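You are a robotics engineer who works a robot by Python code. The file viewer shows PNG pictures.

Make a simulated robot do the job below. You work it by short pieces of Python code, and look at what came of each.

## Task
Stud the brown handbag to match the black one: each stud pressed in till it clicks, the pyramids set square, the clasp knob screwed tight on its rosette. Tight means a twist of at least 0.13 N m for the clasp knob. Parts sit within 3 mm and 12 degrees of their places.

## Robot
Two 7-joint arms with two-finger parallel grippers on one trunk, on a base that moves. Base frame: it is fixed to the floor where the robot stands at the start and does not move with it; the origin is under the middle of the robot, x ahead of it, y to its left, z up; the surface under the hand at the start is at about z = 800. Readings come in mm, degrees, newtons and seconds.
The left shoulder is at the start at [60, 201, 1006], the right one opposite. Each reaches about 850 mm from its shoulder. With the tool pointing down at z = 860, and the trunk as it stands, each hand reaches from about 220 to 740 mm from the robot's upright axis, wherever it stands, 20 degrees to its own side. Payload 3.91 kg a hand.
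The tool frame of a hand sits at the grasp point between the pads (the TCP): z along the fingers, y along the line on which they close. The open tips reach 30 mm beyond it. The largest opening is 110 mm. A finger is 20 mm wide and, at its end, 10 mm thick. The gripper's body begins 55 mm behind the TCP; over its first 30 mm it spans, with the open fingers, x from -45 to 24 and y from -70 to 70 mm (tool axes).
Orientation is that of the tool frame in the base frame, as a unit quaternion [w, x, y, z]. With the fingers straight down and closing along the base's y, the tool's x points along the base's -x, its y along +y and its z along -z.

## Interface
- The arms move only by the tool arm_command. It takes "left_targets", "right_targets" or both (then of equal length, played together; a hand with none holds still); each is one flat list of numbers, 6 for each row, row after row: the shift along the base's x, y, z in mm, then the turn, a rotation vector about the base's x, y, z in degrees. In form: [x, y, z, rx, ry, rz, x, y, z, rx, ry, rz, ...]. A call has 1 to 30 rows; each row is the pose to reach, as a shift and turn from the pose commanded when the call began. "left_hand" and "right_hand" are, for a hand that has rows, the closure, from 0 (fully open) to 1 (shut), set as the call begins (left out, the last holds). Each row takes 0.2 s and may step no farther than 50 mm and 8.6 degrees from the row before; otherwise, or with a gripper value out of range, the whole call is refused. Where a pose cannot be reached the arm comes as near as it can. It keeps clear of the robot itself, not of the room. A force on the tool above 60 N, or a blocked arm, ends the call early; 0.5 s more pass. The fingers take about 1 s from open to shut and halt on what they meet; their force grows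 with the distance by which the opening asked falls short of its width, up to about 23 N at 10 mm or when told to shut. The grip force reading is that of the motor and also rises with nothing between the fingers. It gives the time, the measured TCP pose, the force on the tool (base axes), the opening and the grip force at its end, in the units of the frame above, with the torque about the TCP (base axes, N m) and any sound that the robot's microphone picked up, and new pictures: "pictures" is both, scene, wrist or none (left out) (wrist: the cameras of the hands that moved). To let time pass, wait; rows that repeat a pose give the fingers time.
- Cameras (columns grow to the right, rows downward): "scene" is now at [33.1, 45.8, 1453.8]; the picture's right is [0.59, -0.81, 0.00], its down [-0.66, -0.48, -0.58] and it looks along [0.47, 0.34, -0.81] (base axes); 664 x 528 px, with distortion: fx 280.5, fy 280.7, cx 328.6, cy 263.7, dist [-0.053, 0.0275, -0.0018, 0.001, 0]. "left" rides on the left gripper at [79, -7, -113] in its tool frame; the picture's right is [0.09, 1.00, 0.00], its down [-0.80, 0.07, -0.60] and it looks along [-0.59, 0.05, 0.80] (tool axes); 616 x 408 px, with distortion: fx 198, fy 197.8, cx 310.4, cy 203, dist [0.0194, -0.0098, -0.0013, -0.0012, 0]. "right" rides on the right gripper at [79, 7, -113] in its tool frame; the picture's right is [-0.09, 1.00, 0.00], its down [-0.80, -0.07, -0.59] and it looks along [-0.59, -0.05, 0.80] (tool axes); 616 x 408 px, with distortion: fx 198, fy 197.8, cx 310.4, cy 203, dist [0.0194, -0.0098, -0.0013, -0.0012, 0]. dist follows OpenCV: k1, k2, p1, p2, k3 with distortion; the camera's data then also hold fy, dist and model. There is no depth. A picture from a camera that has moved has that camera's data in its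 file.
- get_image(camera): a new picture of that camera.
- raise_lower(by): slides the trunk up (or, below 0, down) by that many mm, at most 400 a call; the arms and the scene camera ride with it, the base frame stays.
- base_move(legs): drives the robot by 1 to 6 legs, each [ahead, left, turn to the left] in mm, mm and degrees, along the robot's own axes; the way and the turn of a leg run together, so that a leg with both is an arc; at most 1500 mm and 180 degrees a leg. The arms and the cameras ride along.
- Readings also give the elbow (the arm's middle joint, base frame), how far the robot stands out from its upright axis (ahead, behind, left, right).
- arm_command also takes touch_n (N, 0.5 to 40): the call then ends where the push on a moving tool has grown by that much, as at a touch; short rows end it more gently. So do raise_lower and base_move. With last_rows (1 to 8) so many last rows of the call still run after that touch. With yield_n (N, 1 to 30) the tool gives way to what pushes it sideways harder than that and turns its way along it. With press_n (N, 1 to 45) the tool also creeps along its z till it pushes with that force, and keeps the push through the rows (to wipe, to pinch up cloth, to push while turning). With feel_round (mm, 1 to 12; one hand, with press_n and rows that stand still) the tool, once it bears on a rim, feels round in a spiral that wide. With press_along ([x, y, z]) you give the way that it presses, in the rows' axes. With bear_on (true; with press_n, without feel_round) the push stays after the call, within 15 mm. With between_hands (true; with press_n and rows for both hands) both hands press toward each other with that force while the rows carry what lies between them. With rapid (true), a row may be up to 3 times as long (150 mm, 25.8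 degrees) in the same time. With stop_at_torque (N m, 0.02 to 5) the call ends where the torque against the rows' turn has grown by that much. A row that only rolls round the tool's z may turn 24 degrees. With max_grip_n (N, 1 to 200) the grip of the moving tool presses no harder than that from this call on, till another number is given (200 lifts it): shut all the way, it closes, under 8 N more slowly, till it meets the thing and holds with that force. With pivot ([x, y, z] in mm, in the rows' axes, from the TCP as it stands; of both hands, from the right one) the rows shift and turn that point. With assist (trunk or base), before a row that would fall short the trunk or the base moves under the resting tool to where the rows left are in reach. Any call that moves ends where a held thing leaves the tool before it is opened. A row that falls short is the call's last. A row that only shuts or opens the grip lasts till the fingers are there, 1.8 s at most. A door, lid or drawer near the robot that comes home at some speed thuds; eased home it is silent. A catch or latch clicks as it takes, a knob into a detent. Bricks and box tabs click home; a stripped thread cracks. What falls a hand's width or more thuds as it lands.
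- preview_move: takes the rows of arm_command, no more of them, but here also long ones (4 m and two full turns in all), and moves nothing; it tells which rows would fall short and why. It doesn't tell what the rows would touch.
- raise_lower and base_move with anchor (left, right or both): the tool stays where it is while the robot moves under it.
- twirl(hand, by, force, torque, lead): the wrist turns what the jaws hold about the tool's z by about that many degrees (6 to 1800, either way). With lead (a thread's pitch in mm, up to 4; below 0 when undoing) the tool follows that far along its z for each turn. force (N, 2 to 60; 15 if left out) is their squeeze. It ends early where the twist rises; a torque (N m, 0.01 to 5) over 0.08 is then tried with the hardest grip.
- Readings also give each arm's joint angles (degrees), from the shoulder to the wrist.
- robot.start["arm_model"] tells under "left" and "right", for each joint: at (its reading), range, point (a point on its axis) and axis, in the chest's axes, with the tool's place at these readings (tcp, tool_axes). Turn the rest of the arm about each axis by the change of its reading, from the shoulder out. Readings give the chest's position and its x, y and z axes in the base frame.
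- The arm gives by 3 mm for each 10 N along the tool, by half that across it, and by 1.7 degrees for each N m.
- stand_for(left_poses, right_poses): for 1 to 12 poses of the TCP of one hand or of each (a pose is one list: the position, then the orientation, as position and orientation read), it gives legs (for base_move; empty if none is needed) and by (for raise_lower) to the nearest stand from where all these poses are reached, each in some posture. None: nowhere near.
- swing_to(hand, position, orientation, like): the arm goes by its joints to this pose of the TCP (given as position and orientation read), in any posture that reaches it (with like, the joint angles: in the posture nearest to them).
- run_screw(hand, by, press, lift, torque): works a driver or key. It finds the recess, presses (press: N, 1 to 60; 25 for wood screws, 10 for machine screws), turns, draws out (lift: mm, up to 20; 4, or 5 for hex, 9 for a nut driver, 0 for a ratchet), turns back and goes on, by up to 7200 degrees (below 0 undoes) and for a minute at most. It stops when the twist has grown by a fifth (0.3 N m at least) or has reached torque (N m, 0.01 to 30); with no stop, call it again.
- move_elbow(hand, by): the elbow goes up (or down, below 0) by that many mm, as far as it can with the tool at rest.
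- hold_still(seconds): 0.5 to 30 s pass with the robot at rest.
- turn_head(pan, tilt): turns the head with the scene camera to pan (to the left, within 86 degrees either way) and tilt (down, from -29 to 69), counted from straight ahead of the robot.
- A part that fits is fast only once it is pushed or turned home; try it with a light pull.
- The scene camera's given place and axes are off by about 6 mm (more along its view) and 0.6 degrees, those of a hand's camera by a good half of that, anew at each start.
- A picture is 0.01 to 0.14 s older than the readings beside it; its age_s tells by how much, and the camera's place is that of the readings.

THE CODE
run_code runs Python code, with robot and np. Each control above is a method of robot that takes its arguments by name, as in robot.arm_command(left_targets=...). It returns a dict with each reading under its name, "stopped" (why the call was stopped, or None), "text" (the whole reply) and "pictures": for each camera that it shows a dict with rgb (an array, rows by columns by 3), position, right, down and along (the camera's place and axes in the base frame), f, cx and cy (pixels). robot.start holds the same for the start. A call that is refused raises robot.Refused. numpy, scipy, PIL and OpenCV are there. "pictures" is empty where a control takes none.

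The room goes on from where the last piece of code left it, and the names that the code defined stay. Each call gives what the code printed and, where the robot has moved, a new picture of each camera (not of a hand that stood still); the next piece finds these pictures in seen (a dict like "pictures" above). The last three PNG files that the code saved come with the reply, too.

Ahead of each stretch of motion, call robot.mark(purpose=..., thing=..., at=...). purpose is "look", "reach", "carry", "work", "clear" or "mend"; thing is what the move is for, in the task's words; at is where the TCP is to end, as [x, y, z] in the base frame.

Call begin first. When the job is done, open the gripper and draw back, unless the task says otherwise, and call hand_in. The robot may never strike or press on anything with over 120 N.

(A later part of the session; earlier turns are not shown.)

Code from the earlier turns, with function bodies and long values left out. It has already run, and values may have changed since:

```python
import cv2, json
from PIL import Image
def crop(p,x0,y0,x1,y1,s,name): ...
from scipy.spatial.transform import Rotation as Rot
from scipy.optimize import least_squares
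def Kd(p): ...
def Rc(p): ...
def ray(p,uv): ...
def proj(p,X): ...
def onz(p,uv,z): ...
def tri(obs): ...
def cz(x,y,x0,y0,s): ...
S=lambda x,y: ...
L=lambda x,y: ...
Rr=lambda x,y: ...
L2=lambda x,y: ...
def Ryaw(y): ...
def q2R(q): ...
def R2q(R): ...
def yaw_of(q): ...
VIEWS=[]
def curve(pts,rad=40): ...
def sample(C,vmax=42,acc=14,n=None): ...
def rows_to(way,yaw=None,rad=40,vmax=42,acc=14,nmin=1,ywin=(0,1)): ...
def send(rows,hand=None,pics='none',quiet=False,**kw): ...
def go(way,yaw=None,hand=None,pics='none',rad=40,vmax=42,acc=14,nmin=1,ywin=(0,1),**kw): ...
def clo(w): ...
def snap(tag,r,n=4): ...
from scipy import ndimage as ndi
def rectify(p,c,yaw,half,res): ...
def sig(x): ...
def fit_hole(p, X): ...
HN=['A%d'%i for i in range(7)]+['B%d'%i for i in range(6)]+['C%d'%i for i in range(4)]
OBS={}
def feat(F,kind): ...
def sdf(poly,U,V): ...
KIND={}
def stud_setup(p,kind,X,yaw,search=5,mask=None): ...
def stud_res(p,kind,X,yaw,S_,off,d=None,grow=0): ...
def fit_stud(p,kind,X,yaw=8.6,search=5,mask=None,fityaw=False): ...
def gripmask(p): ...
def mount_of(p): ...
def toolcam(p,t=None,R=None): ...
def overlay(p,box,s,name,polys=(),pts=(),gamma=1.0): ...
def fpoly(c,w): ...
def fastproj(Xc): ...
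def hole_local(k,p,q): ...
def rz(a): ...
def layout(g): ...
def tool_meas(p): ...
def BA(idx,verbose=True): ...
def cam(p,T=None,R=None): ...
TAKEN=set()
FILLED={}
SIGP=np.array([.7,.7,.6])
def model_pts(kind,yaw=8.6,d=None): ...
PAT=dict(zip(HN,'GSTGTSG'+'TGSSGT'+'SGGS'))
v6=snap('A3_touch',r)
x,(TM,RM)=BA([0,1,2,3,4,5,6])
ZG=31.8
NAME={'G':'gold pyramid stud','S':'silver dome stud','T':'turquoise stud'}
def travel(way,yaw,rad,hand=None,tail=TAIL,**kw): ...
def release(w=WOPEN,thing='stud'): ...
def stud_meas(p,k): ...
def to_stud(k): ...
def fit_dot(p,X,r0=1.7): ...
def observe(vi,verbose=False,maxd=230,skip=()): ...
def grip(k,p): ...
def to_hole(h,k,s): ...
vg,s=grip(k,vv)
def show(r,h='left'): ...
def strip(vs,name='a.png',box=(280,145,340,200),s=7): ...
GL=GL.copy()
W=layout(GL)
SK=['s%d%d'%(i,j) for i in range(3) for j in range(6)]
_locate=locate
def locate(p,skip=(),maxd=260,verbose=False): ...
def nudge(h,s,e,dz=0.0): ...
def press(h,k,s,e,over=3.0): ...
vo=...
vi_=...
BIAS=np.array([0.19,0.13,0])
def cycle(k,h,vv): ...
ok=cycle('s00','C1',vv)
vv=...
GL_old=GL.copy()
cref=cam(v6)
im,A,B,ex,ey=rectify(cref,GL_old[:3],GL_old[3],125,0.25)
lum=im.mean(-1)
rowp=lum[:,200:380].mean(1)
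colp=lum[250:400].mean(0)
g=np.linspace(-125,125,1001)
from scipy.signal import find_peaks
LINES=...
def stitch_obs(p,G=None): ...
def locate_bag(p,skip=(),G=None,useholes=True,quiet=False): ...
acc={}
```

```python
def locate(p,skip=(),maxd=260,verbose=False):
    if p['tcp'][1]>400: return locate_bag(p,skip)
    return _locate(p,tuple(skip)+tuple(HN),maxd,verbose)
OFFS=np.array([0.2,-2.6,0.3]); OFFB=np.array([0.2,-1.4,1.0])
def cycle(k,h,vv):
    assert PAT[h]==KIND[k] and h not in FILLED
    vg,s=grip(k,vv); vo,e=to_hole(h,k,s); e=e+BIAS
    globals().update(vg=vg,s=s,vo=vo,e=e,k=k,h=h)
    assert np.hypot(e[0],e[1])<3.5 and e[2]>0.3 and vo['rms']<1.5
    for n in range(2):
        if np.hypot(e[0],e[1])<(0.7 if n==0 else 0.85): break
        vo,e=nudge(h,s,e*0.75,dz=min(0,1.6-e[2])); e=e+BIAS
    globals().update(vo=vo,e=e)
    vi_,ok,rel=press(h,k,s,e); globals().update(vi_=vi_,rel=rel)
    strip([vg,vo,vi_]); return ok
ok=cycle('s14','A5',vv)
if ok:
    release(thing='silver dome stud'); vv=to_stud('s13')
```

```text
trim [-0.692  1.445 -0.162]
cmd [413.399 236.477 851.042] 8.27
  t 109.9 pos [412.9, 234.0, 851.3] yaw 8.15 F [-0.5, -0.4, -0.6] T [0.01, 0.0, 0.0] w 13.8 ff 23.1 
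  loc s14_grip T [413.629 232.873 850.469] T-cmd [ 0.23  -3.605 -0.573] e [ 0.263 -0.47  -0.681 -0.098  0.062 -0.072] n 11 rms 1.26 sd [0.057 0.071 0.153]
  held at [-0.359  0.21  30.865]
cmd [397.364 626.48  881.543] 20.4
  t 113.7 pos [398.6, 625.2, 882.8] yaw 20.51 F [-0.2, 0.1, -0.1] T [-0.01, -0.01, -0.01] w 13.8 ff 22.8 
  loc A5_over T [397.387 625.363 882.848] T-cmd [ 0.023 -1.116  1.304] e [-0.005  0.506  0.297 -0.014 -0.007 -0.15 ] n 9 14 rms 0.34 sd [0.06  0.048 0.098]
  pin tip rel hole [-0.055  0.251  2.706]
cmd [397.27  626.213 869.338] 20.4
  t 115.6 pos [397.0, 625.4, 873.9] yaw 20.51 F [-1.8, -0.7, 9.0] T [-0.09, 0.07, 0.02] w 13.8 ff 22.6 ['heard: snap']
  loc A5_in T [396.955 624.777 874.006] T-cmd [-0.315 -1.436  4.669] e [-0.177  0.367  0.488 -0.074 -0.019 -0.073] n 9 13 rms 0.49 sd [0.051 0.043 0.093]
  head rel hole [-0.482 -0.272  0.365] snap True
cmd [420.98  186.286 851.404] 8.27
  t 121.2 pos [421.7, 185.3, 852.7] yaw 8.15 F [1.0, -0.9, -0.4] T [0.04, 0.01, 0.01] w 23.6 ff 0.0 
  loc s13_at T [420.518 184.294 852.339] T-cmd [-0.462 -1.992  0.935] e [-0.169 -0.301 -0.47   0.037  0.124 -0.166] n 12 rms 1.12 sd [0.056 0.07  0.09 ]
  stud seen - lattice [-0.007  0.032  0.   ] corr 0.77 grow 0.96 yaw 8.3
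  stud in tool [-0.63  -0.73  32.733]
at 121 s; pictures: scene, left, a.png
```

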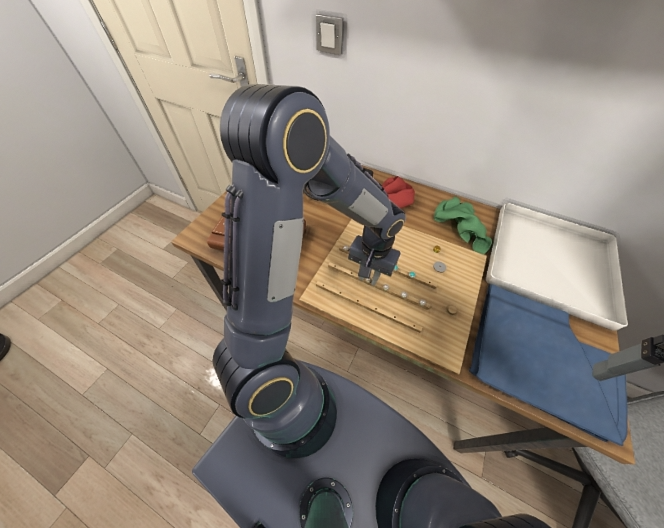

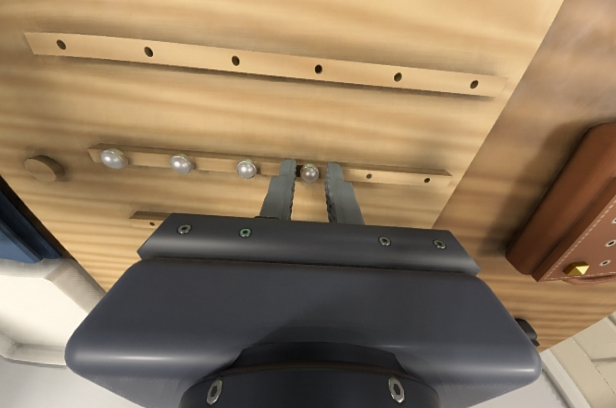

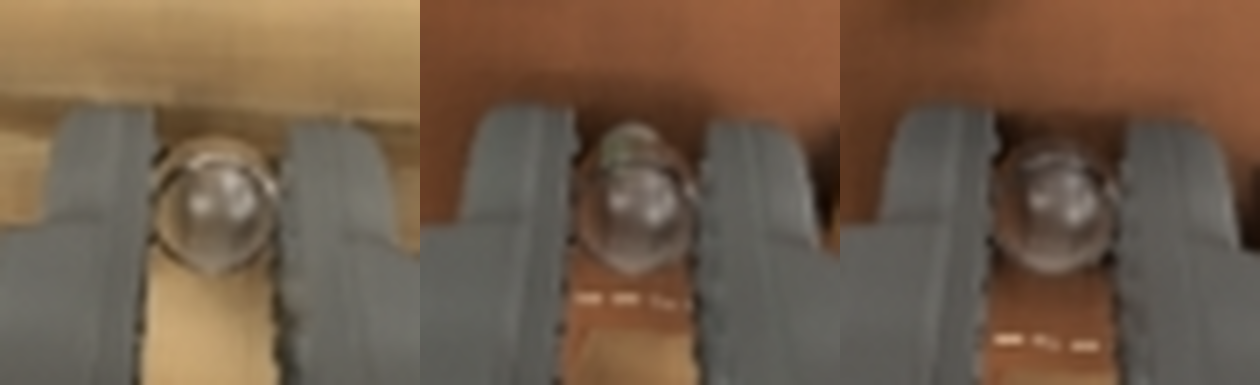

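```python
bv=[i for i,p in enumerate(VIEWS) if p['tcp'][1]<400 and 'sg' in p and i>9]
def boardBA(idx):
    meas=[tool_meas(VIEWS[i]) for i in idx]
    keys=[[k for k in OBS[i] if k in SK and VIEWS[i]['sg'][k]<0.4] for i in idx]
    def res(x):
        g=GL.copy(); g[9:12]=x[:3]; Wd=layout(g); out=[]
        for n,i in enumerate(idx):
            t,Rt=meas[n]; e=x[4+6*n:10+6*n]; R2=Rot.from_rotvec(np.radians(e[3:])).as_matrix()@Rt
            X=np.array([Wd[k]+[0,0,x[3]*(k in VIEWS[i]['taken'])] for k in keys[n]]); uv=np.array([OBS[i][k] for k in keys[n]]); sg=np.array([VIEWS[i]['sg'][k] for k in keys[n]])[:,None]
            out+=[e[:3]/SIGP,e[3:]/0.1,((fastproj((X-(t+e[:3]+R2@TM))@(R2@RM))-uv)/sg).ravel()]
        return np.concatenate(out)
    o=least_squares(res,np.r_[GL[9:12],0,np.zeros(6*len(idx))],loss='soft_l1',f_scale=2)
    print(GL[9:12],'->',o.x[:4],np.sqrt(np.diag(np.linalg.inv(o.jac.T@o.jac)))[:4],np.sqrt(np.mean(o.fun**2)))
    for n,i in enumerate(idx): print(VIEWS[i]['tag'],meas[n][0]+o.x[4+6*n:7+6*n]-VIEWS[i]['T'],o.x[4+6*n:10+6*n],len(keys[n]))
    return o.x
xb=boardBA(bv)
c=cam(vv)
for kk,uv in OBS[len(VIEWS)-1].items(): print(kk,vv['sg'][kk],onz(c,uv,W[kk][2])[0]-W[kk])
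```

```text
[ 8.272 49.966 69.589] -> [ 8.33  50.013 69.887  0.335] [0.03  0.051 0.076 0.156] 0.5755884697233341
s15_at [-0.169  0.147  0.345] [ 0.404 -0.137  0.035 -0.061 -0.122  0.022] 3
s15_grip [-0.116  0.151  0.178] [-0.559 -0.702  0.138 -0.065 -0.075  0.045] 3
s04_at [-0.392  0.001  0.351] [-0.412 -0.392 -0.1    0.037  0.011 -0.024] 5
s04_grip [-0.322  0.026  0.334] [-0.863 -0.134 -0.063 -0.012  0.007 -0.072] 5
s03_at [-0.388 -0.023  0.331] [-0.82  -0.755 -0.699 -0.007  0.008 -0.033] 5
s03_grip [-0.379 -0.023  0.312] [-0.183 -0.33   0.034 -0.076 -0.008 -0.034] 5
s02_at [-0.335 -0.099  0.323] [-0.135 -0.543  0.489 -0.031 -0.002 -0.029] 5
s02_grip [-0.335 -0.101  0.329] [ 0.107 -0.584 -0.553 -0.024 -0.004 -0.063] 5
s01_at [-0.32  -0.18   0.395] [-0.63  -0.789  0.609  0.014  0.011 -0.007] 6
s01_grip [-0.323 -0.18   0.391] [ 1.367 -0.533 -0.237 -0.008 -0.051 -0.047] 6
s00_at [-0.294 -0.266  0.531] [-0.066 -0.358 -1.176 -0.035 -0.02   0.01 ] 6
s00_grip [-0.265 -0.234  0.465] [ 0.312 -0.149 -0.452 -0.132 -0.021  0.126] 6
s14_at [-0.399  0.048  0.582] [-0.226 -0.551 -0.439 -0.042  0.117  0.017] 7
s14_grip [-0.403  0.052  0.578] [-0.14  -0.418 -0.103 -0.103  0.026  0.01 ] 7
s13_at [-0.333 -0.026  0.588] [-0.502 -0.327  0.118  0.044  0.065 -0.104] 9
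s00 0.15 [ 0.012 -0.016  0.   ]
s01 0.15 [0.018 0.058 0.   ]
s02 0.15 [-0.052  0.117  0.   ]
s03 0.15 [-0.126 -0.004  0.   ]
s04 0.15 [-0.033 -0.014  0.   ]
s05 0.15 [-0.116 -0.053  0.   ]
s10 0.5 [ 0.677 -0.882  0.   ]
s11 0.5 [ 0.568 -0.443  0.   ]
s12 0.5 [ 0.255 -0.275  0.   ]
s14 0.15 [ 0.33  -0.106  0.   ]
s15 0.15 [ 0.2   -0.163  0.   ]
s20 0.15 [0.133 0.053 0.   ]
at 121 s; pictures: none, as the robot has not moved
```

```python
GL[9:12]=xb[:3]; W=layout(GL); DOTZ=0.33; BIAS=np.array([0.14,0.12,0])
def locate_board(p,skip=(),maxd=300):
    vi=[i for i,q in enumerate(VIEWS) if q is p][0]
    observe(vi,False,maxd,tuple(skip)+tuple(HN)); O=OBS[vi]; ks=[k for k in O if p['sg'][k]<0.4]
    t,Rt=tool_meas(p); X=np.array([W[k]+[0,0,DOTZ*(k in p['taken'])] for k in ks]).reshape(-1,3); uv=np.array([O[k] for k in ks]).reshape(-1,2)
    sg=np.array([p['sg'][k] for k in ks]).reshape(-1,1)
    def res(e):
        R2=Rot.from_rotvec(np.radians(e[3:])).as_matrix()@Rt
        return np.r_[e[:3]/SIGP,e[3:]/0.1,((fastproj((X-(t+e[:3]+R2@TM))@(R2@RM))-uv)/sg).ravel()]
    o=least_squares(res,np.zeros(6),loss='soft_l1',f_scale=2.0); e=o.x
    p['T']=t+e[:3]; p['R']=Rot.from_rotvec(np.radians(e[3:])).as_matrix()@Rt
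    p['sd']=np.sqrt(np.diag(np.linalg.inv(o.jac.T@o.jac)))[:3]; p['rms']=np.sqrt(np.mean(o.fun[6:]**2)) if ks else 0
    print('  loc',p['tag'],'T',p['T'],'T-cmd',p['T']-p['cmd'],'e',e,'n',len(ks),'rms %.2f'%p['rms'],'sd',p['sd'])
def locate(p,skip=(),maxd=300,verbose=False):
    return locate_bag(p,skip) if p['tcp'][1]>400 else locate_board(p,skip,maxd)
def grip(k,p):
    s=p['R'].T@(W[k]-p['T']); d=W[k]+[0,0,ZG]-p['T']
    if not(31.2<s[2]<32.6) or abs(s[1])>1.1 or abs(s[0])>1.8:
        print('  trim',d*0.8); send([list(d*0.8)+[0,0,0]],quiet=True)
    r=send([[0,0,0,0,0,0]],hand=1.0)
    q=snap(k+'_grip',r); locate(q,skip=(k,),maxd=300)
    s=q['R'].T@(W[k]-q['T']); print('  held at',s); TAKEN.add(k)
    assert 11.5<r['left_width']<15.5 and r['left_finger_force']>18
    s[1]=0; return q,s
locate(vv,skip=('s13',))
OFFS=np.array([-0.3,-2.6,1.1])
for k_,h_,nx in (('s13','C3','s12'),('s12','B3','s11'),('s11','B2','s10')):
    print('=====',k_,h_)
    ok=cycle(k_,h_,vv)
    if not ok: break
    release(thing=NAME[KIND[k_]]); vv=to_stud(nx)
Image.fromarray(vi_['rgb']).save('b.png')
```

```text
loc s13_at T [420.184 184.268 852.923] T-cmd [-0.796 -2.017  1.519] e [-0.503 -0.326  0.115  0.044  0.064 -0.104] n 9 rms 0.82 sd [0.052 0.069 0.084]
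===== s13 C3
  trim [ 0.774 -0.451 -1.215]
cmd [421.754 185.835 850.188] 8.27
  t 122.6 pos [421.9, 185.7, 852.8] yaw 8.15 F [-0.6, 0.0, -0.4] T [0.01, 0.0, -0.01] w 13.5 ff 23.1 
  loc s13_grip T [421.102 183.75  851.524] T-cmd [-0.652 -2.085  1.336] e [-0.255 -0.57  -0.243 -0.065  0.025  0.003] n 9 rms 0.67 sd [0.048 0.066 0.081]
  held at [-0.096 -0.11  31.92 ]
cmd [325.99  635.241 882.598] 20.4
  t 126.8 pos [325.2, 634.4, 884.2] yaw 20.28 F [-0.3, -1.0, -0.2] T [0.0, -0.03, -0.01] w 13.5 ff 23.3 
  loc C3_over T [324.621 634.411 884.429] T-cmd [-1.369 -0.83   1.831] e [-0.227  0.006  0.87  -0.077 -0.072  0.112] n 5 9 rms 0.23 sd [0.134 0.104 0.262]
  pin tip rel hole [-1.708  0.586  3.231]
  loc C3_nudge T [326.212 634.169 882.479] T-cmd [-0.954 -0.543  1.512] e [-0.638  0.332  1.12  -0.012 -0.101 -0.05 ] n 5 9 rms 0.28 sd [0.132 0.1   0.256]
  pin tip rel hole [-0.126  0.331  1.281] F [0.4, -0.8, 0.4]
cmd [327.156 634.395 870.187] 20.4
  t 129.4 pos [326.8, 634.0, 874.9] yaw 20.28 F [-0.6, 0.1, 1.0] T [-0.03, 0.03, 0.0] w 13.5 ff 23.1 ['heard: snap', "stopped in row 7 (left hand): the force on the tool changed by as much as was asked; the commanded pose now lies on the row's line, as far along as the tool got"]
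  loc C3_in T [325.875 633.705 874.877] T-cmd [-1.281 -0.69   4.691] e [-0.918 -0.178 -0.074 -0.032 -0.022  0.16 ] n 5 8 rms 0.15 sd [0.138 0.099 0.265]
  head rel hole [-0.465 -0.097  0.179] snap True
cmd [428.697 136.82  850.604] 8.33
  t 134.5 pos [428.1, 135.1, 853.2] yaw 8.26 F [0.0, -0.3, 0.2] T [0.0, -0.03, 0.0] w 23.7 ff 0.1 
  loc s12_at T [427.681 134.34  852.925] T-cmd [-1.017 -2.48   2.321] e [ 0.022  0.295 -0.419 -0.093 -0.012 -0.049] n 9 rms 0.87 sd [0.058 0.071 0.107]
  stud seen - lattice [0.426 0.33  0.   ] corr 0.82 grow 0.92 yaw 8.3
  stud in tool [-0.659 -0.236 33.322]
===== s12 B3
  trim [ 0.574 -0.096 -1.217]
cmd [429.271 136.723 849.387] 8.33
  t 136.3 pos [428.4, 135.2, 851.9] yaw 8.26 F [-0.2, 0.0, 2.1] T [-0.01, -0.01, -0.02] w 13.6 ff 23.1 
  loc s12_grip T [428.17  134.559 850.791] T-cmd [-1.101 -2.164  1.404] e [ 0.914 -0.44   0.014 -0.053 -0.107 -0.023] n 9 rms 0.84 sd [0.059 0.069 0.112]
  held at [-0.222 -0.306 31.187]
cmd [384.743 568.839 881.865] 20.4
  t 140.7 pos [385.1, 569.5, 883.3] yaw 20.39 F [0.5, -0.5, -1.2] T [0.0, 0.0, 0.02] w 13.6 ff 22.8 
  loc B3_over T [383.884 567.089 883.043] T-cmd [-0.858 -1.75   1.177] e [-1.035 -0.609  0.183 -0.055 -0.122  0.317] n 6 23 rms 0.38 sd [0.07  0.081 0.06 ]
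  pin tip rel hole [-0.97  -0.381  2.578]
  loc B3_nudge T [384.21  567.014 882.6  ] T-cmd [-1.156 -2.021  1.712] e [-0.636  0.314  0.796 -0.075 -0.084  0.226] n 6 23 rms 0.33 sd [0.068 0.081 0.06 ]
  pin tip rel hole [-0.639 -0.432  2.135] F [-0.3, 0.2, 0.1]
cmd [385.714 569.253 869.252] 20.4
  t 143.0 pos [385.8, 568.3, 874.5] yaw 20.39 F [-0.7, -2.1, 7.6] T [-0.05, 0.02, 0.02] w 13.6 ff 23.3 ['heard: snap']
  loc B3_in T [384.541 567.288 873.95 ] T-cmd [-1.174 -1.965  4.698] e [-0.384 -0.316 -0.053 -0.101 -0.067  0.237] n 6 19 rms 0.26 sd [0.061 0.073 0.057]
  head rel hole [-0.289 -0.171 -0.014] snap True
cmd [435.943  87.334 850.604] 8.33
  t 149.3 pos [436.6, 84.9, 851.6] yaw 8.26 F [0.0, 0.3, -0.7] T [-0.03, 0.02, 0.03] w 23.9 ff 0.0 
  loc s11_at T [434.667  84.053 851.405] T-cmd [-1.276 -3.281  0.802] e [-1.11  -0.243  0.28  -0.003 -0.022  0.002] n 9 rms 0.66 sd [0.062 0.063 0.15 ]
  stud seen - lattice [0.561 0.386 0.   ] corr 0.83 grow 0.73 yaw 8.3
  stud in tool [-1.195  0.595 31.796]
===== s11 B2
cmd [435.943  87.334 850.604] 8.33
  t 150.1 pos [435.4, 85.1, 854.2] yaw 8.26 F [0.1, -0.6, 0.5] T [-0.03, 0.02, 0.0] w 13.5 ff 23.0 
  loc s11_grip T [434.393  84.272 852.219] T-cmd [-1.55  -3.062  1.615] e [-0.3    0.091 -1.345 -0.144  0.008  0.051] n 9 rms 0.68 sd [0.062 0.065 0.161]
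  held at [-1.318  0.228 32.615]
cmd [395.245 537.445 883.293] 20.4
  t 154.7 pos [394.2, 535.5, 883.4] yaw 20.51 F [0.2, -0.8, 0.9] T [-0.01, 0.01, 0.02] w 13.5 ff 23.0 
  loc B2_over T [394.502 535.663 883.445] T-cmd [-0.743 -1.782  0.152] e [ 0.031  0.898 -0.171 -0.045 -0.126  0.18 ] n 5 24 rms 0.39 sd [0.074 0.091 0.066]
  pin tip rel hole [-0.96  -0.516  1.55 ]
  loc B2_nudge T [394.497 535.201 883.633] T-cmd [-1.364 -2.54   0.34 ] e [-0.003  0.402  0.034 -0.013 -0.139  0.161] n 5 24 rms 0.40 sd [0.075 0.09  0.066]
  pin tip rel hole [-0.97  -0.97   1.738] F [-0.1, 0.5, 0.0]
  loc B2_nudge T [395.367 536.791 883.655] T-cmd [-1.116 -1.588  0.5  ] e [-0.444 -0.229 -0.265 -0.034 -0.115  0.311] n 5 24 rms 0.36 sd [0.073 0.09  0.064]
  pin tip rel hole [-0.135  0.576  1.759] F [0.2, -0.4, -0.4]
cmd [396.479 537.892 871.896] 20.4
  t 157.3 pos [394.9, 537.0, 874.6] yaw 20.51 F [-1.4, -0.9, 6.1] T [0.02, 0.03, 0.02] w 13.5 ff 23.4 ['heard: snap']
  loc B2_in T [395.195 535.98  875.177] T-cmd [-1.285 -1.912  3.281] e [ 0.479 -0.409  0.906 -0.055 -0.047  0.149] n 5 19 rms 0.28 sd [0.065 0.083 0.063]
  head rel hole [-0.284 -0.228 -0.219] snap True
cmd [443.189  37.848 850.604] 8.33
  t 163.4 pos [443.2, 36.5, 851.5] yaw 8.49 F [-0.4, -0.1, 0.2] T [-0.02, 0.0, -0.03] w 23.3 ff 0.1 
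  loc s10_at T [442.55   34.557 850.981] T-cmd [-0.639 -3.291  0.377] e [-0.112 -0.955  0.223 -0.033 -0.027 -0.004] n 9 rms 0.44 sd [0.07  0.072 0.186]
  stud seen - lattice [0.245 0.286 0.   ] corr 0.80 grow 0.88 yaw 8.3
  stud in tool [-0.463  0.606 31.377]
at 163 s; pictures: scene, left, a.png, b.png
```

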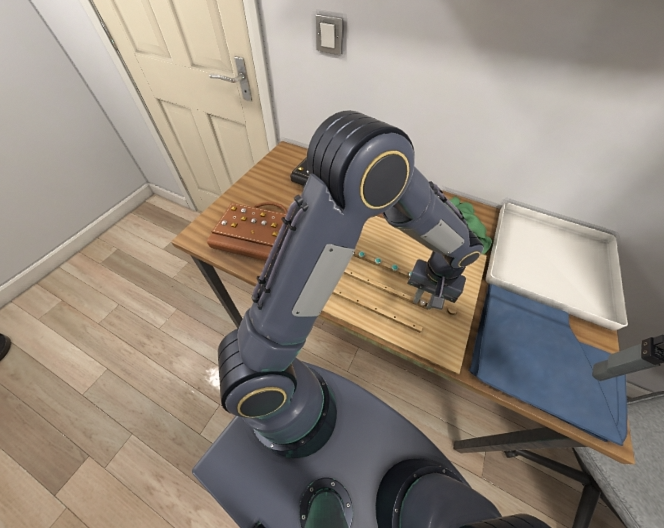

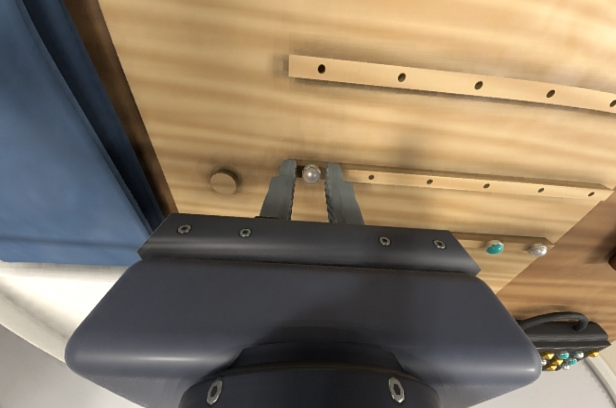

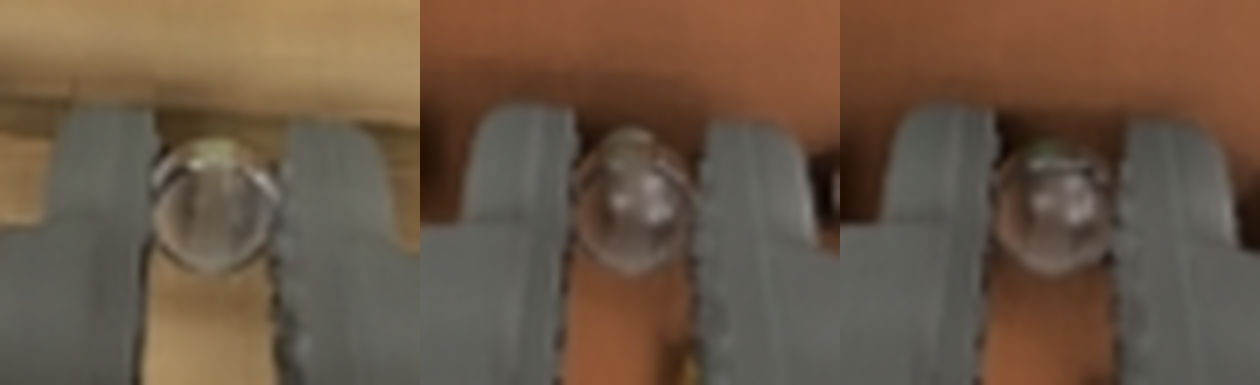

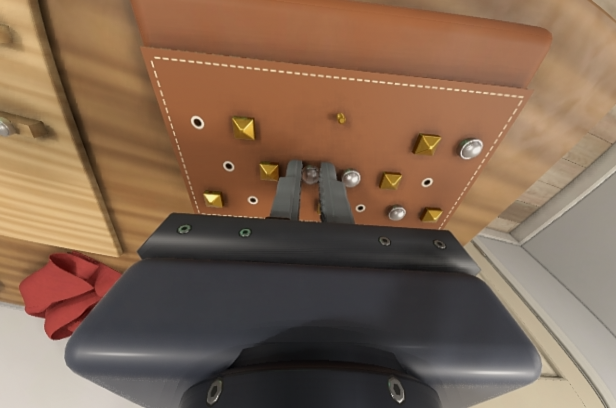

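```python
OFFB=np.array([-0.7,-1.8,0.9]); BIAS=np.array([0.3,0.17,0]); OFFS=np.array([-0.7,-2.8,1.0])
for k_,h_,nx in (('s10','A1','s25'),('s25','C0','s24')):
    print('=====',k_,h_)
    ok=cycle(k_,h_,vv)
    if not ok: break
    release(thing=NAME[KIND[k_]]); vv=to_stud(nx)
Image.fromarray(vi_['rgb']).save('b.png')
overlay(vv,(270,135,350,205),10,'c.png');
```

```text
===== s10 A1
cmd [443.189  37.848 850.604] 8.33
  t 164.2 pos [444.2, 36.6, 852.3] yaw 8.49 F [0.5, -0.4, -1.2] T [0.02, -0.03, -0.02] w 13.6 ff 23.2 
  loc s10_grip T [442.202  35.609 851.453] T-cmd [-0.987 -2.239  0.849] e [-1.532  0.187  0.022 -0.077  0.014  0.044] n 9 rms 0.38 sd [0.071 0.071 0.186]
  held at [-0.663 -0.512 31.847]
cmd [444.101 502.727 882.625] 20.4
  t 169.0 pos [444.1, 502.0, 883.8] yaw 20.51 F [0.3, 0.1, -0.9] T [-0.01, -0.04, -0.02] w 13.6 ff 22.7 
  loc A1_over T [443.755 501.961 883.846] T-cmd [-0.346 -0.766  1.221] e [-0.515  0.057  0.029 -0.083 -0.074  0.24 ] n 5 15 rms 0.39 sd [0.076 0.074 0.124]
  pin tip rel hole [0.309 0.988 2.72 ]
  loc A1_nudge T [443.437 500.394 882.973] T-cmd [-0.207 -1.465  1.468] e [-0.013  0.578  0.449 -0.014 -0.049  0.165] n 5 15 rms 0.32 sd [0.073 0.069 0.122]
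  pin tip rel hole [ 0.003 -0.581  1.847] F [0.0, 0.2, -0.1]
cmd [443.432 502.146 870.158] 20.4
  t 171.6 pos [443.5, 500.4, 874.8] yaw 20.51 F [-1.1, 0.4, 7.3] T [0.04, 0.06, 0.01] w 13.6 ff 22.4 ['heard: snap']
  loc A1_in T [443.174 500.765 874.759] T-cmd [-0.257 -1.381  4.601] e [-0.319  0.808  0.53  -0.048 -0.089  0.184] n 5 15 rms 0.35 sd [0.063 0.06  0.115]
  head rel hole [-0.259 -0.151  0.133] snap True
cmd [476.51  295.601 850.704] 8.33
  t 176.5 pos [475.8, 293.3, 850.8] yaw 8.15 F [-0.4, 0.0, 0.8] T [-0.05, 0.03, -0.04] w 23.6 ff 0.0 
  loc s25_at T [474.753 292.022 850.999] T-cmd [-1.757 -3.579  0.295] e [-0.208 -0.336  0.589 -0.017  0.018 -0.006] n 4 rms 0.38 sd [0.085 0.087 0.251]
  stud seen - lattice [0.46  1.346 0.   ] corr 0.83 grow -0.56 yaw 8.3
  stud in tool [-1.251  0.508 31.393]
===== s25 C0
cmd [476.51  295.601 850.704] 8.33
  t 177.3 pos [475.9, 294.3, 852.8] yaw 8.15 F [0.0, 0.0, -1.3] T [0.01, -0.02, -0.02] w 13.6 ff 23.3 
  loc s25_grip T [475.071 292.9   851.543] T-cmd [-1.44  -2.702  0.839] e [-0.439  0.068 -0.869  0.049 -0.012 -0.005] n 4 rms 0.41 sd [0.087 0.087 0.261]
  held at [-0.791 -0.365 31.936]
cmd [395.42  449.329 882.714] 20.4
  t 180.2 pos [395.3, 448.5, 884.6] yaw 20.39 F [-0.2, 0.2, 0.6] T [-0.02, 0.03, 0.0] w 13.6 ff 23.4 
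  loc C0_over T [395.137 447.77  884.271] T-cmd [-0.283 -1.558  1.556] e [ 0.238 -0.014 -0.056 -0.013 -0.006  0.284] n 1 9 rms 0.20 sd [0.161 0.183 0.332]
  pin tip rel hole [0.278 0.368 3.055]
  loc C0_nudge T [394.853 447.001 882.922] T-cmd [-0.133 -1.924  1.662] e [0.271 0.416 0.771 0.026 0.001 0.275] n 1 9 rms 0.21 sd [0.162 0.182 0.342]
  pin tip rel hole [-0.088 -0.509  1.704] F [-0.5, 0.8, -0.6]
cmd [394.838 449.163 870.055] 20.4
  t 182.6 pos [394.2, 447.7, 874.7] yaw 20.39 F [-2.2, -2.6, 7.6] T [-0.04, 0.01, 0.01] w 13.6 ff 22.9 ['heard: snap']
  loc C0_in T [394.492 447.414 873.955] T-cmd [-0.346 -1.748  3.9  ] e [ 0.432  0.054 -0.013 -0.011 -0.005  0.204] n 1 8 rms 0.16 sd [0.193 0.424 0.425]
  head rel hole [-0.362 -0.084 -0.761] snap True
cmd [483.756 246.116 850.704] 8.33
  t 187.2 pos [483.5, 243.7, 852.1] yaw 8.38 F [0.3, -0.5, 0.8] T [-0.02, -0.02, -0.03] w 23.8 ff 0.0 
  loc s24_at T [481.811 243.463 851.972] T-cmd [-1.945 -2.653  1.269] e [-0.494  0.46   0.046 -0.01   0.036  0.006] n 7 rms 0.64 sd [0.063 0.067 0.141]
  stud seen - lattice [0.379 0.329 0.   ] corr 0.80 grow 1.37 yaw 8.3
  stud in tool [-1.333 -0.286 32.364]
at 187 s; pictures: scene, left, a.png, b.png, c.png
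```

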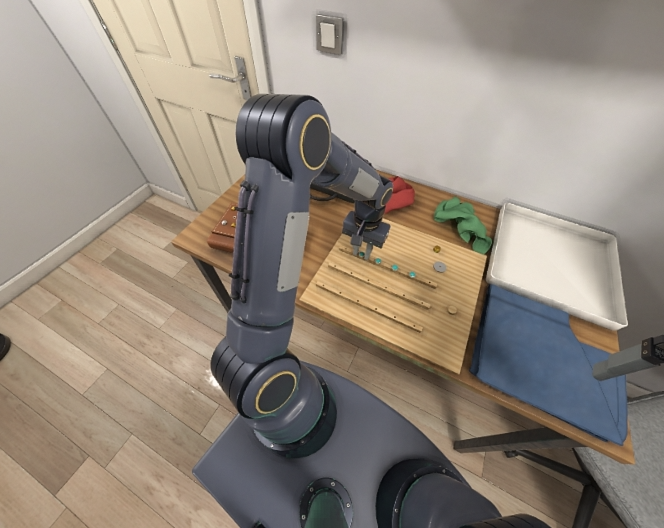

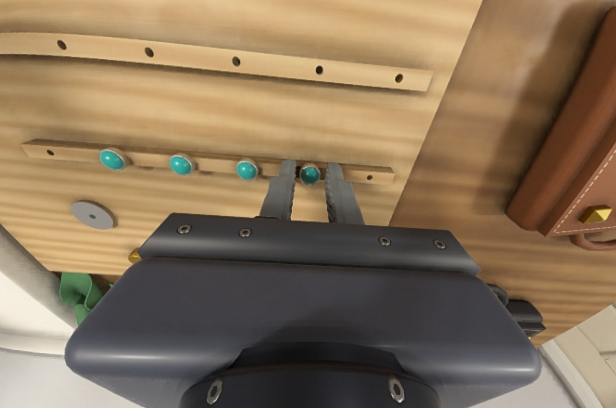

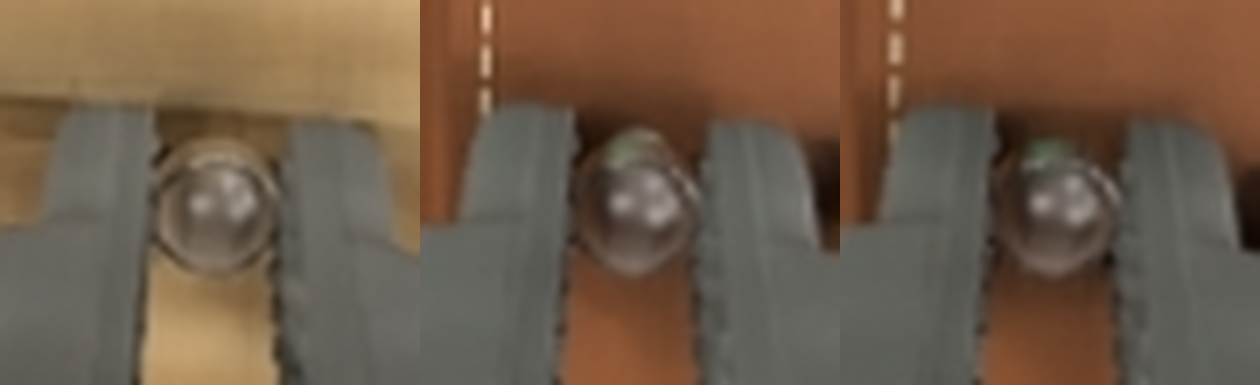

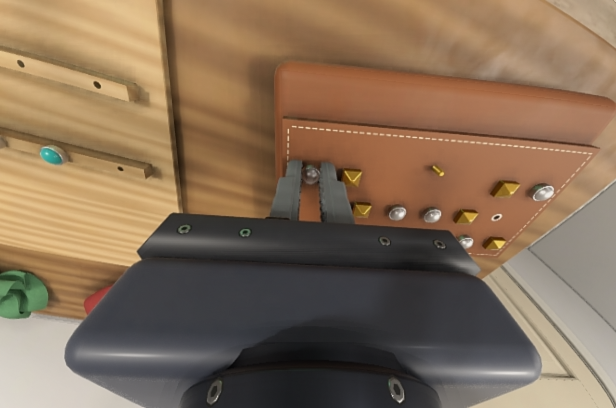

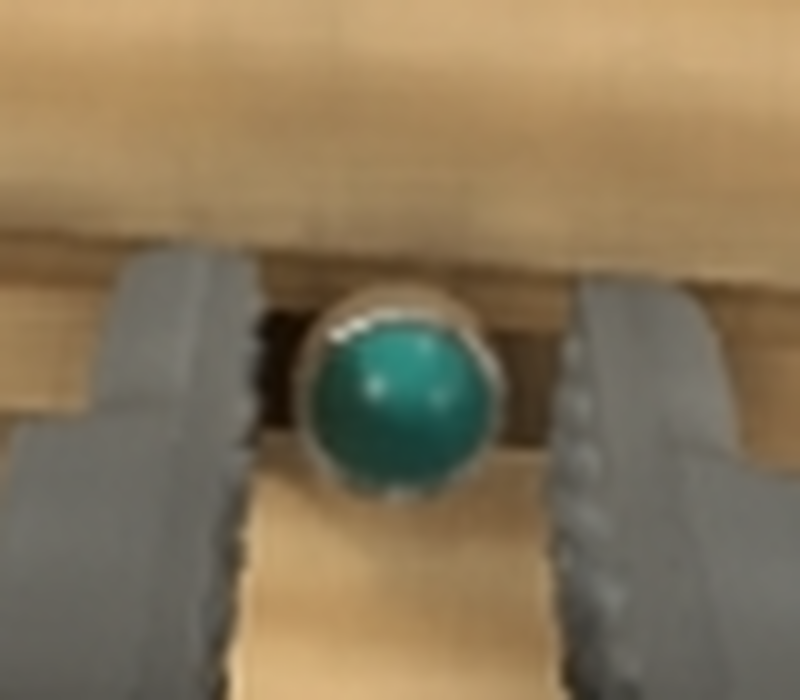

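```python
GL[0]+=0.3; GL[3]-=0.22; W=layout(GL)
OFFB=np.array([-0.3,-1.5,1.1]); OFFS=np.array([-1.4,-2.9,1.0])
def grip(k,p):
    s=p['R'].T@(W[k]-p['T']); d=W[k]+[0,0,ZG]-p['T']
    if not(31.0<s[2]<32.6) or abs(s[1])>1.2 or abs(s[0])>1.8:
        print('  trim',d*0.8); send([list(d*0.8)+[0,0,0]],quiet=True)
    r=send([[0,0,0,0,0,0]],hand=1.0)
    q=snap(k+'_grip',r); locate(q,skip=(k,),maxd=300)
    s=q['R'].T@(W[k]-q['T']); print('  held at',s); TAKEN.add(k)
    assert 11.5<r['left_width']<17.5 and r['left_finger_force']>18
    s[1]=0; return q,s
for k_,h_,nx in (('s24','B5','s23'),('s23','B0','s22')):
    print('=====',k_,h_)
    ok=cycle(k_,h_,vv)
    if not ok: break
    release(thing=NAME[KIND[k_]]); vv=to_stud(nx)
Image.fromarray(vi_['rgb']).save('b.png')
```

```text
===== s24 B5
cmd [483.756 246.116 850.704] 8.33
  t 188.0 pos [484.0, 243.8, 852.4] yaw 8.38 F [-0.5, 0.6, 2.0] T [0.01, 0.02, -0.01] w 15.6 ff 23.1 
  loc s24_grip T [482.589 243.598 851.656] T-cmd [-1.167 -2.518  0.952] e [-0.328  0.219 -0.531 -0.057 -0.012 -0.003] n 7 rms 0.62 sd [0.062 0.066 0.142]
  held at [-0.559 -0.351 32.05 ]
cmd [362.463 630.957 882.628] 20.18
  t 192.6 pos [361.4, 630.5, 885.1] yaw 20.04 F [0.2, 0.4, -0.2] T [-0.03, 0.03, 0.02] w 15.6 ff 22.9 
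  loc B5_over T [361.869 629.66  884.895] T-cmd [-0.594 -1.297  2.267] e [-0.408  0.845 -0.161 -0.017 -0.022  0.102] n 3 16 rms 0.20 sd [0.114 0.105 0.173]
  pin tip rel hole [-0.23   0.218  3.568]
cmd [362.414 630.685 869.56 ] 20.18
  t 194.7 pos [361.8, 630.2, 874.3] yaw 20.04 F [1.3, 0.6, 6.4] T [0.07, 0.03, -0.03] w 15.6 ff 23.1 ['heard: snap']
  loc B5_in T [361.701 629.22  874.523] T-cmd [-0.713 -1.465  4.963] e [-0.147 -0.154  0.32  -0.045 -0.024 -0.057] n 3 12 rms 0.27 sd [0.107 0.097 0.165]
  head rel hole [-0.374 -0.116 -0.302] snap True
cmd [491.702 196.73  850.704] 8.33
  t 200.6 pos [490.7, 196.5, 852.1] yaw 8.26 F [-0.4, 0.7, -0.3] T [0.0, 0.02, -0.02] w 24.0 ff 0.2 
  loc s23_at T [490.655 195.509 851.654] T-cmd [-1.047 -1.221  0.95 ] e [-0.314 -0.463 -0.366 -0.134  0.02   0.017] n 9 rms 0.63 sd [0.054 0.068 0.093]
  stud seen - lattice [ 0.434 -0.029  0.   ] corr 0.69 grow 1.83 yaw 8.3
  stud in tool [ 0.455 -1.591 32.053]
===== s23 B0
  trim [-0.282 -1.343 -0.2  ]
cmd [491.419 195.387 850.504] 8.33
  t 201.8 pos [491.0, 194.5, 852.3] yaw 8.26 F [-1.0, 0.8, 1.8] T [0.03, -0.03, 0.0] w 15.8 ff 23.4 
  loc s23_grip T [490.176 193.191 850.938] T-cmd [-1.243 -2.196  0.434] e [-0.558 -0.855 -0.645 -0.098 -0.014  0.013] n 9 rms 0.48 sd [0.052 0.065 0.088]
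  held at [-0.316  0.614 31.333]
cmd [419.747 475.762 881.911] 20.18
  t 205.2 pos [421.1, 475.7, 882.5] yaw 20.15 F [-0.3, -1.6, -0.6] T [0.01, 0.03, 0.01] w 15.8 ff 23.2 
  loc B0_over T [420.222 474.426 884.333] T-cmd [ 0.475 -1.336  2.422] e [-0.112 -0.614  1.558 -0.013 -0.003  0.029] n 2 15 rms 0.37 sd [0.12  0.105 0.187]
  pin tip rel hole [0.756 0.142 3.722]
  loc B0_nudge T [418.589 474.383 882.238] T-cmd [-0.366 -1.145  2.448] e [ 0.504 -0.621  0.245 -0.04  -0.034  0.025] n 2 19 rms 0.42 sd [0.117 0.098 0.167]
  pin tip rel hole [-0.858  0.128  1.627] F [-0.1, -0.2, -0.5]
cmd [419.346 475.32  868.663] 20.18
  t 207.9 pos [418.5, 474.7, 874.0] yaw 20.15 F [1.4, -1.7, 0.1] T [-0.06, -0.03, 0.01] w 15.8 ff 23.3 ['heard: snap', "stopped in row 7 (left hand): the force on the tool changed by as much as was asked; the commanded pose now lies on the row's line, as far along as the tool got"]
  loc B0_in T [419.137 474.084 873.922] T-cmd [-0.209 -1.236  5.259] e [ 0.485 -0.799  0.573 -0.024 -0.004  0.106] n 2 12 rms 0.20 sd [0.112 0.098 0.18 ]
  head rel hole [-0.239 -0.25  -0.189] snap True
cmd [498.947 147.244 850.704] 8.33
  t 212.3 pos [498.8, 147.0, 852.5] yaw 8.49 F [-0.7, -0.7, -0.4] T [0.02, 0.0, 0.01] w 23.5 ff 0.1 
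  loc s22_at T [497.898 145.357 852.174] T-cmd [-1.05  -1.888  1.47 ] e [-0.732 -1.105 -0.139 -0.077  0.021  0.037] n 10 rms 0.48 sd [0.052 0.063 0.084]
  stud seen - lattice [0.299 0.292 0.   ] corr 0.75 grow 1.57 yaw 8.3
  stud in tool [ 0.487 -0.922 32.571]
at 212 s; pictures: scene, left, a.png, b.png
```

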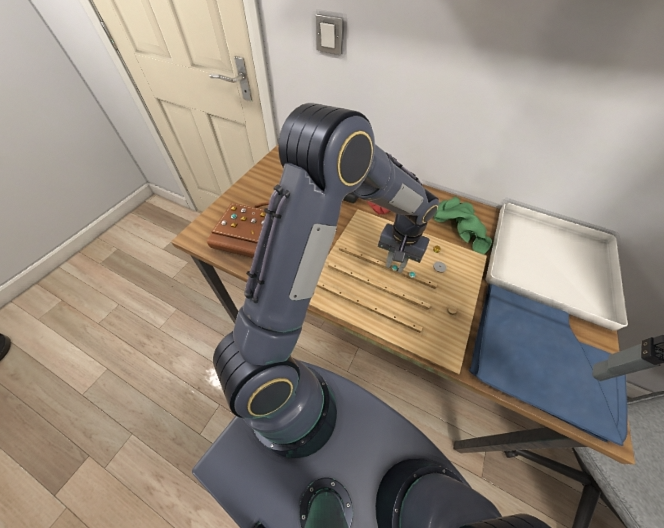

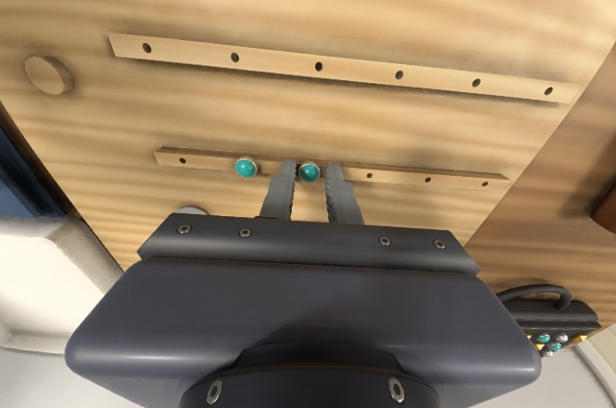

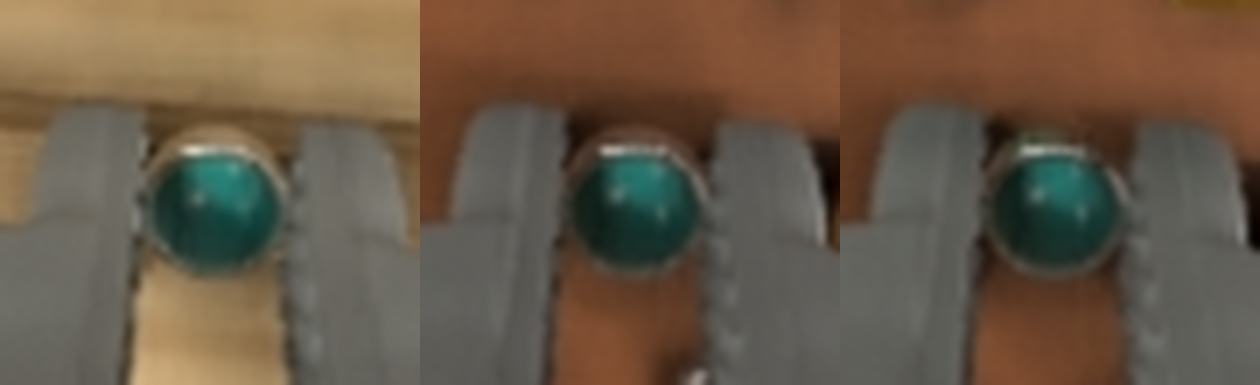

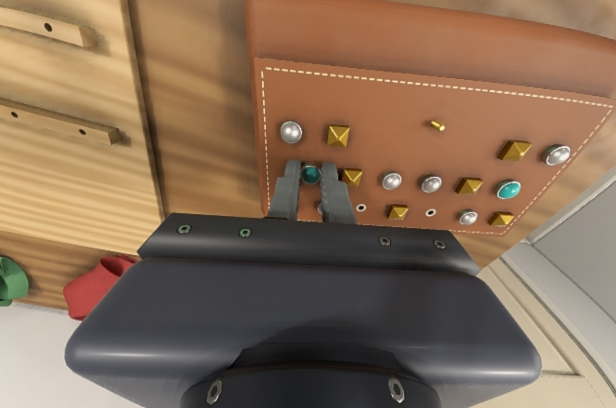

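```python
OFFB=np.array([-0.1,-1.3,1.7]); OFFS=np.array([-1.1,-2.1,1.1])
ok=cycle('s22','A4',vv)
if ok:
    release(thing='turquoise stud'); vv=to_stud('s21')
    ok=cycle('s21','A2',vv)
print(ok,FILLED)
```

```text
cmd [498.947 147.244 850.704] 8.33
  t 213.1 pos [499.5, 145.3, 852.4] yaw 8.49 F [0.8, 0.4, -0.7] T [0.03, -0.03, -0.01] w 15.6 ff 22.8 
  loc s22_grip T [498.34  144.706 850.839] T-cmd [-0.607 -2.538  0.135] e [-0.52  -0.196 -0.594 -0.079 -0.009  0.041] n 10 rms 0.49 sd [0.051 0.063 0.084]
  held at [ 0.78  -0.219 31.237]
cmd [410.725 595.691 881.215] 20.18
  t 217.8 pos [408.9, 595.0, 881.0] yaw 19.92 F [-0.5, -0.2, -0.7] T [0.01, 0.01, -0.04] w 15.6 ff 23.2 
  loc A4_over T [410.455 594.718 881.446] T-cmd [-0.27  -0.972  0.231] e [ 0.558  0.216  0.863 -0.03  -0.05   0.074] n 1 14 rms 0.24 sd [0.146 0.111 0.111]
  pin tip rel hole [-0.204  0.415  0.931]
cmd [410.658 595.281 870.784] 20.18
  t 219.6 pos [410.9, 595.7, 874.3] yaw 19.92 F [0.6, 1.4, 3.8] T [-0.06, -0.01, -0.03] w 15.6 ff 23.4 
  loc A4_in T [410.415 593.974 874.03 ] T-cmd [-0.242 -1.307  3.246] e [-0.259 -0.381  0.188  0.033 -0.037  0.021] n 1 17 rms 0.33 sd [0.128 0.101 0.104]
  head rel hole [-0.143 -0.318  0.013] snap False
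False {'A3': 'G', 'A6': 'G', 'B4': 'G', 'C2': 'G', 'A0': 'G', 'B1': 'G', 'C1': 'G', 'A5': 'S', 'C3': 'S', 'B3': 'S', 'B2': 'S', 'A1': 'S', 'C0': 'S', 'B5': 'T', 'B0': 'T'}
at 220 s; pictures: scene, left, a.png
```

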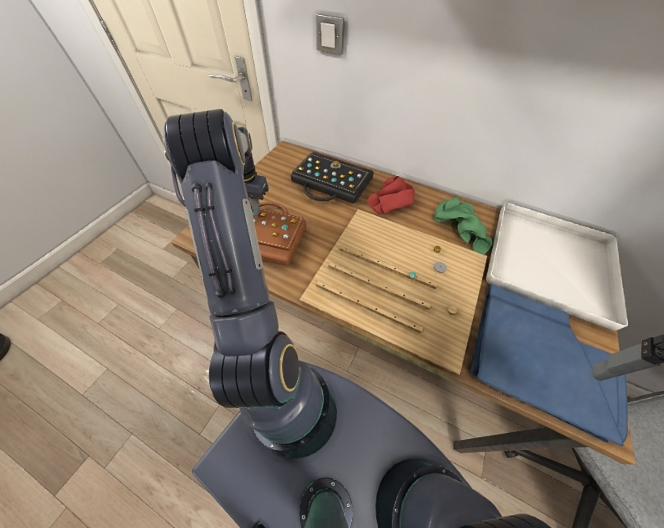

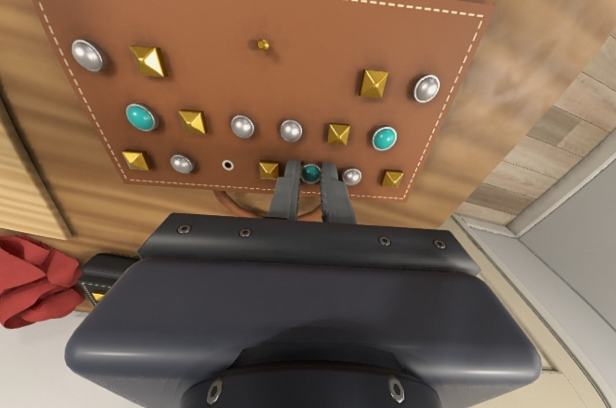

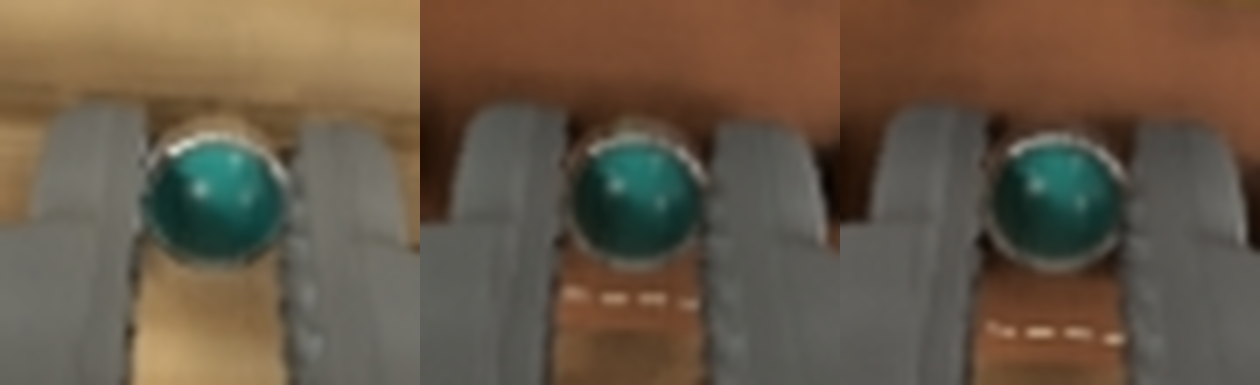

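```python
robot.mark(purpose='work',thing='turquoise stud',at=[float(a) for a in W['A4']+[0,0,s[2]]])
r=send([[0,0,z,0,0,0] for z in (-1.3,-2.6)])
ok='snap' in r['text']; print(ok)
if ok: FILLED['A4']='T'
```

```text
cmd [410.658 595.281 868.184] 20.18
  t 220.1 pos [410.9, 595.7, 874.3] yaw 19.92 F [-0.5, 0.5, 7.4] T [-0.12, 0.05, -0.01] w 15.6 ff 22.8 
False
at 220 s; pictures: scene
```

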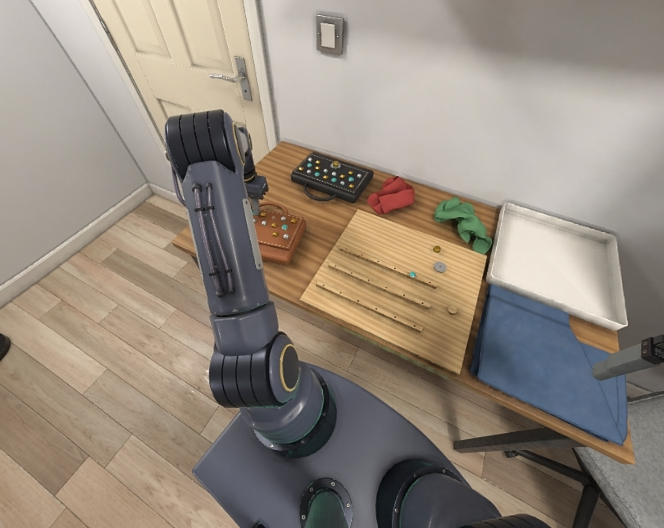

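```python
r=send([[0,0,z,0,0,0] for z in (-1.4,-2.8,-2.8,-2.8)])
ok='snap' in r['text']; print(ok)
if ok: FILLED['A4']='T'
q=snap('A4_more',r); locate(q,skip=('A4',)); print(q['T']+q['R']@s-W['A4'])
strip([vo,vi_,q],s=8)
```

```text
cmd [410.658 595.281 865.384] 20.18
  t 221.0 pos [410.9, 595.8, 874.3] yaw 19.92 F [-0.7, -0.7, 14.6] T [-0.2, 0.1, 0.02] w 15.6 ff 23.0 
False
  loc A4_more T [410.451 594.184 873.77 ] T-cmd [-0.206 -1.097  8.385] e [-0.17  -0.225 -0.089 -0.021 -0.039  0.03 ] n 1 17 rms 0.34 sd [0.128 0.101 0.104]
[-0.08  -0.162 -0.248]
at 221 s; pictures: scene, a.png
```

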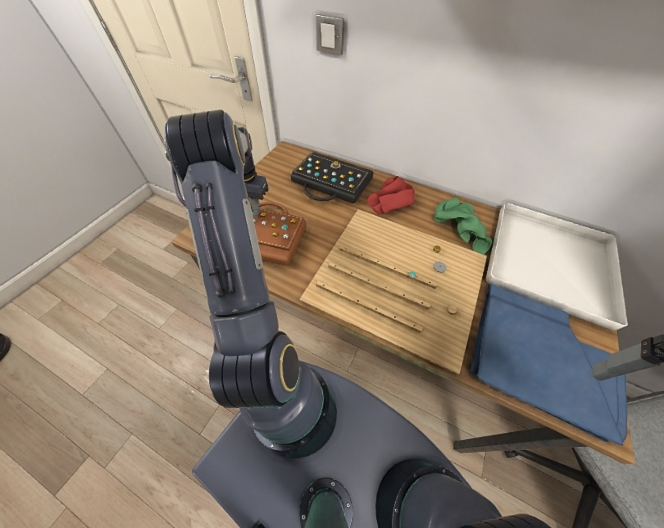

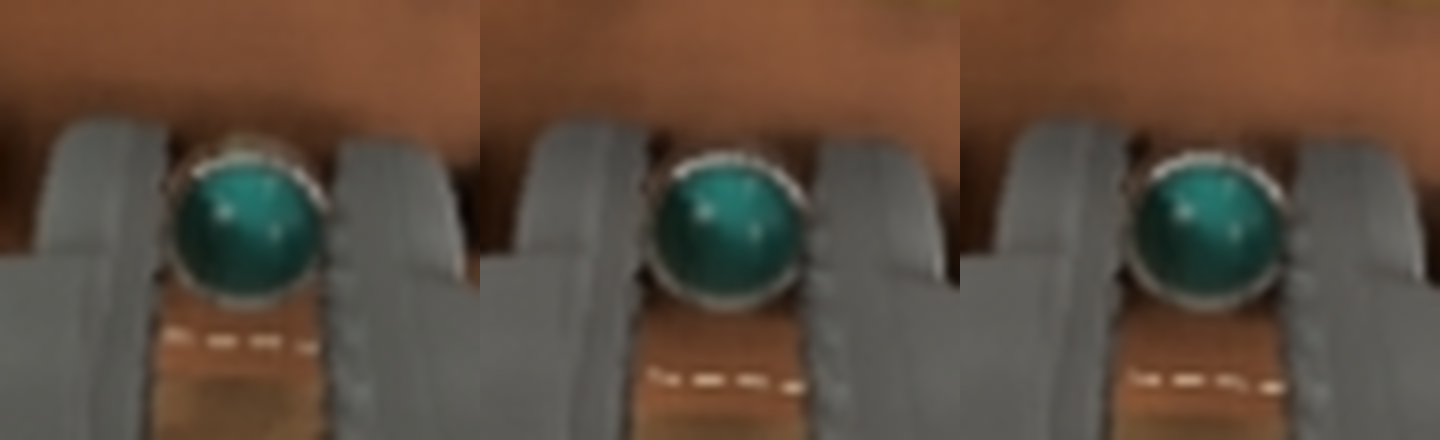

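```python
robot.mark(purpose='mend',thing='turquoise stud',at=[float(a) for a in W['A4']+[0,0,32.3]])
r=send([[0,0,z,0,0,0] for z in (3.5,6.8)])
r=send([[0,0,z,0,0,0] for z in (0.3,1.0,2.0)],hand=clo(22))
q=snap('A4_regrip',r); locate(q,skip=('A4',)); s=q['R'].T@(W['A4']-q['T']); print(s)
strip([q],s=8)
```

```text
cmd [410.658 595.281 872.184] 20.18
  t 221.9 pos [409.8, 592.9, 875.3] yaw 19.92 F [0.1, 1.1, 2.2] T [0.04, 0.02, 0.04] w 15.6 ff 23.3 
cmd [410.658 595.281 874.184] 20.18
  t 222.9 pos [410.7, 593.5, 876.0] yaw 19.92 F [0.3, 0.0, -1.3] T [-0.02, 0.01, -0.02] w 21.8 ff 0.0 
  loc A4_regrip T [410.723 593.078 874.513] T-cmd [ 0.065 -2.203  0.329] e [ 0.14   0.387 -0.841 -0.013 -0.072  0.04 ] n 1 16 rms 0.33 sd [0.131 0.103 0.104]
[ 0.409  1.167 31.739]
at 223 s; pictures: scene, left, a.png
```

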